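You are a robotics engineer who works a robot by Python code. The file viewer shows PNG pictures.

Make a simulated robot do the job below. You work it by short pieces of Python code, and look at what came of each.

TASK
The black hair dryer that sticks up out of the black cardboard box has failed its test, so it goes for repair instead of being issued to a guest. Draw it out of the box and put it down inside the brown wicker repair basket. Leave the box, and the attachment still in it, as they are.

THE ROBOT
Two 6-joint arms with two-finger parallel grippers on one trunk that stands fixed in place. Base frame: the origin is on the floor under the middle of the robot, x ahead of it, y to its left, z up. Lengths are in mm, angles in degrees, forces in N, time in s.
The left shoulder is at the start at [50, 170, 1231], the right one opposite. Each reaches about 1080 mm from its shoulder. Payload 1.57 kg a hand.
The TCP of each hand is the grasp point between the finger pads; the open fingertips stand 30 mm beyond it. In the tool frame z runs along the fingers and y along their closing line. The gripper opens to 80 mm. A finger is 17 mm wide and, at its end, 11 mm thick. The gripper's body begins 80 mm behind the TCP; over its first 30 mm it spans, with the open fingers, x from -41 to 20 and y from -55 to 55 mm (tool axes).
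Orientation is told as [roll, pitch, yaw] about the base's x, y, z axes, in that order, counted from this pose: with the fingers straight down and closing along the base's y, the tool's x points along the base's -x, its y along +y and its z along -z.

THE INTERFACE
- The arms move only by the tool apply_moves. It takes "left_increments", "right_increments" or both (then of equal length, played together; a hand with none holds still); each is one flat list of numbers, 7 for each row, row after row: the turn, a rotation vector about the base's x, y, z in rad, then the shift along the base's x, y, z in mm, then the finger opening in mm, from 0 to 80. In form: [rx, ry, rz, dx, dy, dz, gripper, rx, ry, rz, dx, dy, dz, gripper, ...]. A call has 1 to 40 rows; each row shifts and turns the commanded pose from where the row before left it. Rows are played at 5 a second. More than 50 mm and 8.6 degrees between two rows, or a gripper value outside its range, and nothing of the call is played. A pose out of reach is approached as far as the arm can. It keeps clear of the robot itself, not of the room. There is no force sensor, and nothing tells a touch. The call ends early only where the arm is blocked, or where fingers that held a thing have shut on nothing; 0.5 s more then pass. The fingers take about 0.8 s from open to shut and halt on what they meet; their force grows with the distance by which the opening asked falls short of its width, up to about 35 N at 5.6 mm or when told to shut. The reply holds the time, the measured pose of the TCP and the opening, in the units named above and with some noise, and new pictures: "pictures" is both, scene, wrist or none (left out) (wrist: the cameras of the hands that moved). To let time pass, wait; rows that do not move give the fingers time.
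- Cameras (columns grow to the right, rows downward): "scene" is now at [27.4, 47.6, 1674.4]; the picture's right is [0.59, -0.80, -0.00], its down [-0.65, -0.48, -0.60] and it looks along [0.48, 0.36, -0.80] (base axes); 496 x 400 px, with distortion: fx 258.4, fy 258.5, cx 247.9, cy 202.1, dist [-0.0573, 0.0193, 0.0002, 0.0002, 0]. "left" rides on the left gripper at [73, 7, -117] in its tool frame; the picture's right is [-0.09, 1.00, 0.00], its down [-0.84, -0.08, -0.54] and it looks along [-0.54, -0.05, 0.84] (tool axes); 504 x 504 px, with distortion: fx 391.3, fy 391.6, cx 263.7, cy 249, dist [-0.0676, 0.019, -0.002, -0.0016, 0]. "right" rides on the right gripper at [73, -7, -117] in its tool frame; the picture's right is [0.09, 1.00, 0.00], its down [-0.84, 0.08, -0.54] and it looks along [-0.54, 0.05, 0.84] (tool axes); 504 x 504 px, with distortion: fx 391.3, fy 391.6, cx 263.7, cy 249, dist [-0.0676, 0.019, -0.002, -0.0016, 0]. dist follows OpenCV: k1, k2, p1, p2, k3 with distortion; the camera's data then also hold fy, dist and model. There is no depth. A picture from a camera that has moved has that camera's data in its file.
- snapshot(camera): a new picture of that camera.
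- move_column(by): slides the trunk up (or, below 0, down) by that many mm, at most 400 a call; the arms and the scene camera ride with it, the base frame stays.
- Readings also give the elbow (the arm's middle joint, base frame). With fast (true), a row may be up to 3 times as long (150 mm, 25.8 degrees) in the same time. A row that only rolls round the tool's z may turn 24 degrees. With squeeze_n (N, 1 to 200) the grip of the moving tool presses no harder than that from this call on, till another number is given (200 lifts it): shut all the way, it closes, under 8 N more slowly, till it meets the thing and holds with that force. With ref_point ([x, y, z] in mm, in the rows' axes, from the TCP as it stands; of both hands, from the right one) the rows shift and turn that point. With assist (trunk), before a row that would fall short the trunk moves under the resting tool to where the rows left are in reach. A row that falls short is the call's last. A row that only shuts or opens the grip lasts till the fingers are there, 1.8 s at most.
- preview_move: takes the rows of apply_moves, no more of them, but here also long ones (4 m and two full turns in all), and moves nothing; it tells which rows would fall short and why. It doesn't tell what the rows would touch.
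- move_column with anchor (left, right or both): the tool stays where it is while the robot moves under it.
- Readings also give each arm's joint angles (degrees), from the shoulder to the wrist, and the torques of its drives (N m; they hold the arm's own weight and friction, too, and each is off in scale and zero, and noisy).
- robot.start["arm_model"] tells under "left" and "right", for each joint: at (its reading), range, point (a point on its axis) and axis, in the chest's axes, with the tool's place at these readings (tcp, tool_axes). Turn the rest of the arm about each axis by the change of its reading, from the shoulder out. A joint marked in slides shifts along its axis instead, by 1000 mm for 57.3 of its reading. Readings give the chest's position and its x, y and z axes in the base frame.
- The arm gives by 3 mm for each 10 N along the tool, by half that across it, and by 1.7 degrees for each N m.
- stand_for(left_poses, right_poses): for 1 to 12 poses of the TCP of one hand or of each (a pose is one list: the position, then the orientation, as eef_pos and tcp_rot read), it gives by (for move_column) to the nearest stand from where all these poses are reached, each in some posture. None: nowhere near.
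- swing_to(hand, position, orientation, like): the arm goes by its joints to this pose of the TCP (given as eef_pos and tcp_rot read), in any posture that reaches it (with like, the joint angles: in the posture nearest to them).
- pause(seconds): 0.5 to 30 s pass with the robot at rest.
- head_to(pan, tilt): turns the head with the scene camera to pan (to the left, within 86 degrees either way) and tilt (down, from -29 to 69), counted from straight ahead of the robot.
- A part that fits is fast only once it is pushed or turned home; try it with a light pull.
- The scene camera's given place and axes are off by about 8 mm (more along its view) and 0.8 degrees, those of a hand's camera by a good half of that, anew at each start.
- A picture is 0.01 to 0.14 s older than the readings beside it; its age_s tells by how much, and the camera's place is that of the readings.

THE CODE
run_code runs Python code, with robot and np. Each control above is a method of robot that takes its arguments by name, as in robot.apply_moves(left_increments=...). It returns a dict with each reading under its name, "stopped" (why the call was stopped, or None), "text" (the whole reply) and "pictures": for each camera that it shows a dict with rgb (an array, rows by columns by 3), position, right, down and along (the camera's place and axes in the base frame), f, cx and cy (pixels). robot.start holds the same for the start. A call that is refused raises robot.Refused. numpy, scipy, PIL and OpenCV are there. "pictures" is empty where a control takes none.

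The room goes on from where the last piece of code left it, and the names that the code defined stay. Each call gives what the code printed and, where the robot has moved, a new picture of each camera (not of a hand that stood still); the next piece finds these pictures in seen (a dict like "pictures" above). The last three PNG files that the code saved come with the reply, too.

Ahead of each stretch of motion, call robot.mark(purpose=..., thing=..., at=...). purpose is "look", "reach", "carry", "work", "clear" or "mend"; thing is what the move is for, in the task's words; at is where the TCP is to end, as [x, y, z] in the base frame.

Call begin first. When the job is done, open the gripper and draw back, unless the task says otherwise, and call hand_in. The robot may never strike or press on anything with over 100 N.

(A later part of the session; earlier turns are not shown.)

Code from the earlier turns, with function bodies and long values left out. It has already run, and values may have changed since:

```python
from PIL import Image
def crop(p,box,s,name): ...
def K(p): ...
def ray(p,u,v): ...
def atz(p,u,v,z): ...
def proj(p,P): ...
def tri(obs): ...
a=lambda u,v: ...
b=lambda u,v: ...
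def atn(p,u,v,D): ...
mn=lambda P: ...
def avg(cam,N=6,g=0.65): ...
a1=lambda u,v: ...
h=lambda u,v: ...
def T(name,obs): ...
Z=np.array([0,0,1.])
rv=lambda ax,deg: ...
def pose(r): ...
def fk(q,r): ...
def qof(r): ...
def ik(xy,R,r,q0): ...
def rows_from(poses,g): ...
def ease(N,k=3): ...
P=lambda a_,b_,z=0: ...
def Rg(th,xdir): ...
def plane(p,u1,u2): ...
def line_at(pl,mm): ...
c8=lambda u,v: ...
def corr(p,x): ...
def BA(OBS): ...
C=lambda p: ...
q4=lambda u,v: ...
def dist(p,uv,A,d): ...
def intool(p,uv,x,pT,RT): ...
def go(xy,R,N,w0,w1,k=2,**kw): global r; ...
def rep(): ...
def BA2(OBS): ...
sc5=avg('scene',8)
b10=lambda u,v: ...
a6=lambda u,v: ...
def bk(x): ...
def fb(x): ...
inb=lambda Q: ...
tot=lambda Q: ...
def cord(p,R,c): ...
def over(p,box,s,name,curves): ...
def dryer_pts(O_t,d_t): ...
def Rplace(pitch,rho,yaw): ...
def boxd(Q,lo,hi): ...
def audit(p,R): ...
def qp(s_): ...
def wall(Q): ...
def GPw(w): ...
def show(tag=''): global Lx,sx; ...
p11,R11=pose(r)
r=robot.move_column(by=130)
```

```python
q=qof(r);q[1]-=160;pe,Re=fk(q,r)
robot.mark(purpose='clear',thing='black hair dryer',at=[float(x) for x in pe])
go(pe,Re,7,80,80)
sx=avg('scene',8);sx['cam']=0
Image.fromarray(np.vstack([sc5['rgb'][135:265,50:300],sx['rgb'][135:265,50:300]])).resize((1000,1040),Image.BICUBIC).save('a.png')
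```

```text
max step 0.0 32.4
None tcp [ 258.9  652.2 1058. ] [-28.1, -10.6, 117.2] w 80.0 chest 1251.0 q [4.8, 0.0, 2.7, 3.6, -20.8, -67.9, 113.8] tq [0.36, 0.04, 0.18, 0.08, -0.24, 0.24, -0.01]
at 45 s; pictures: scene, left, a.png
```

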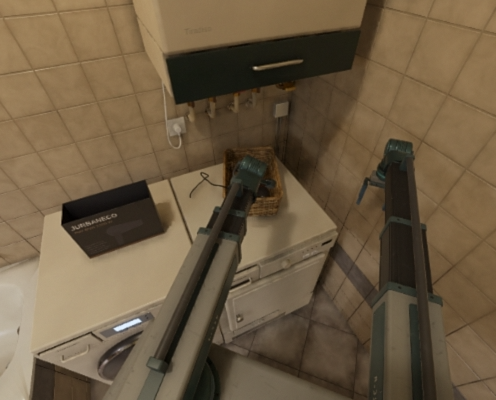

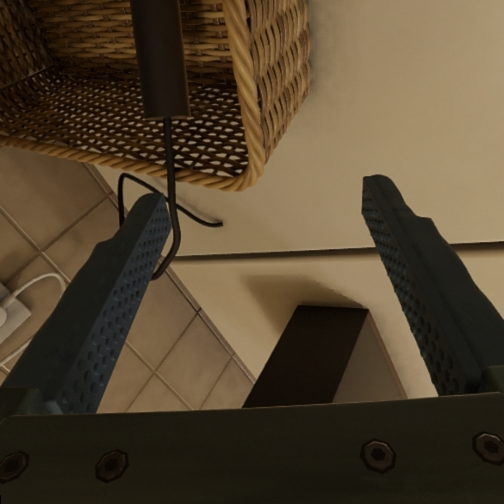

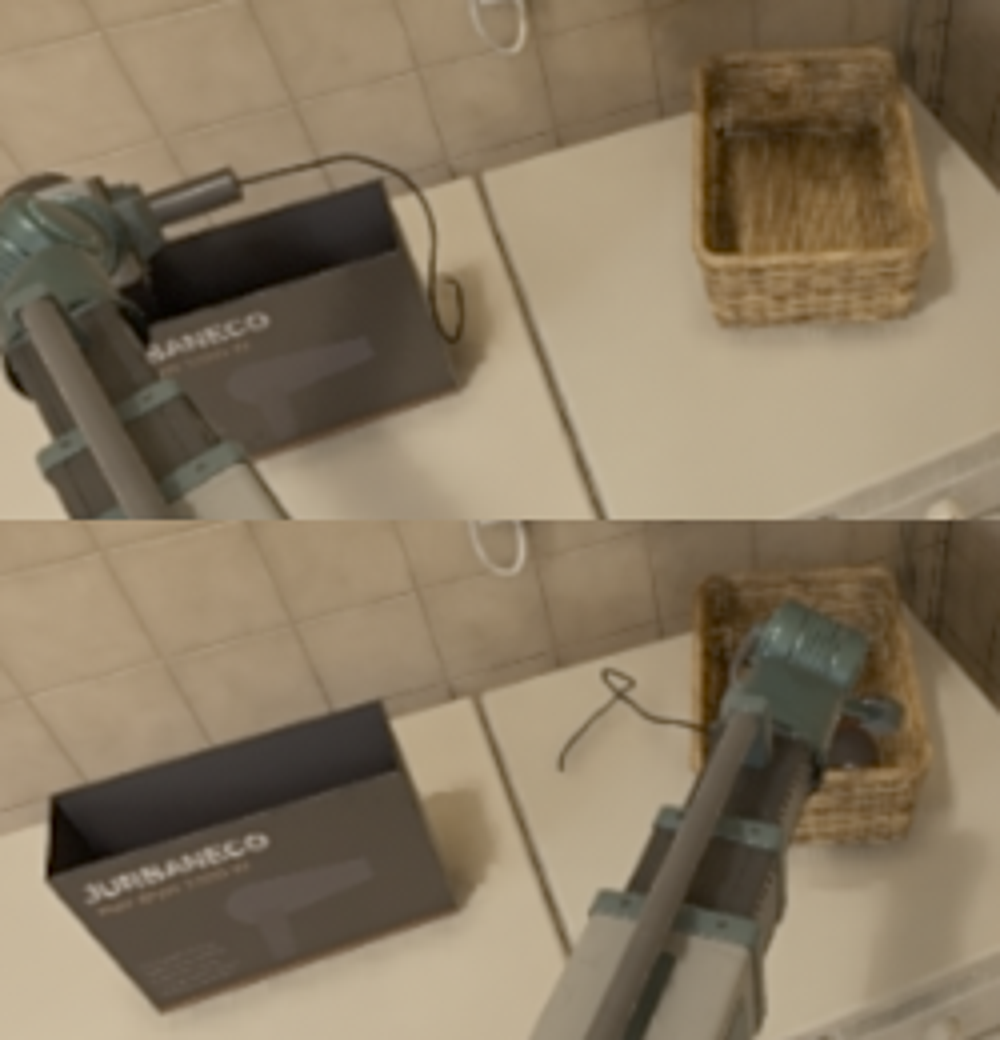

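Request:
hand_in()

```text
Handed in.
```

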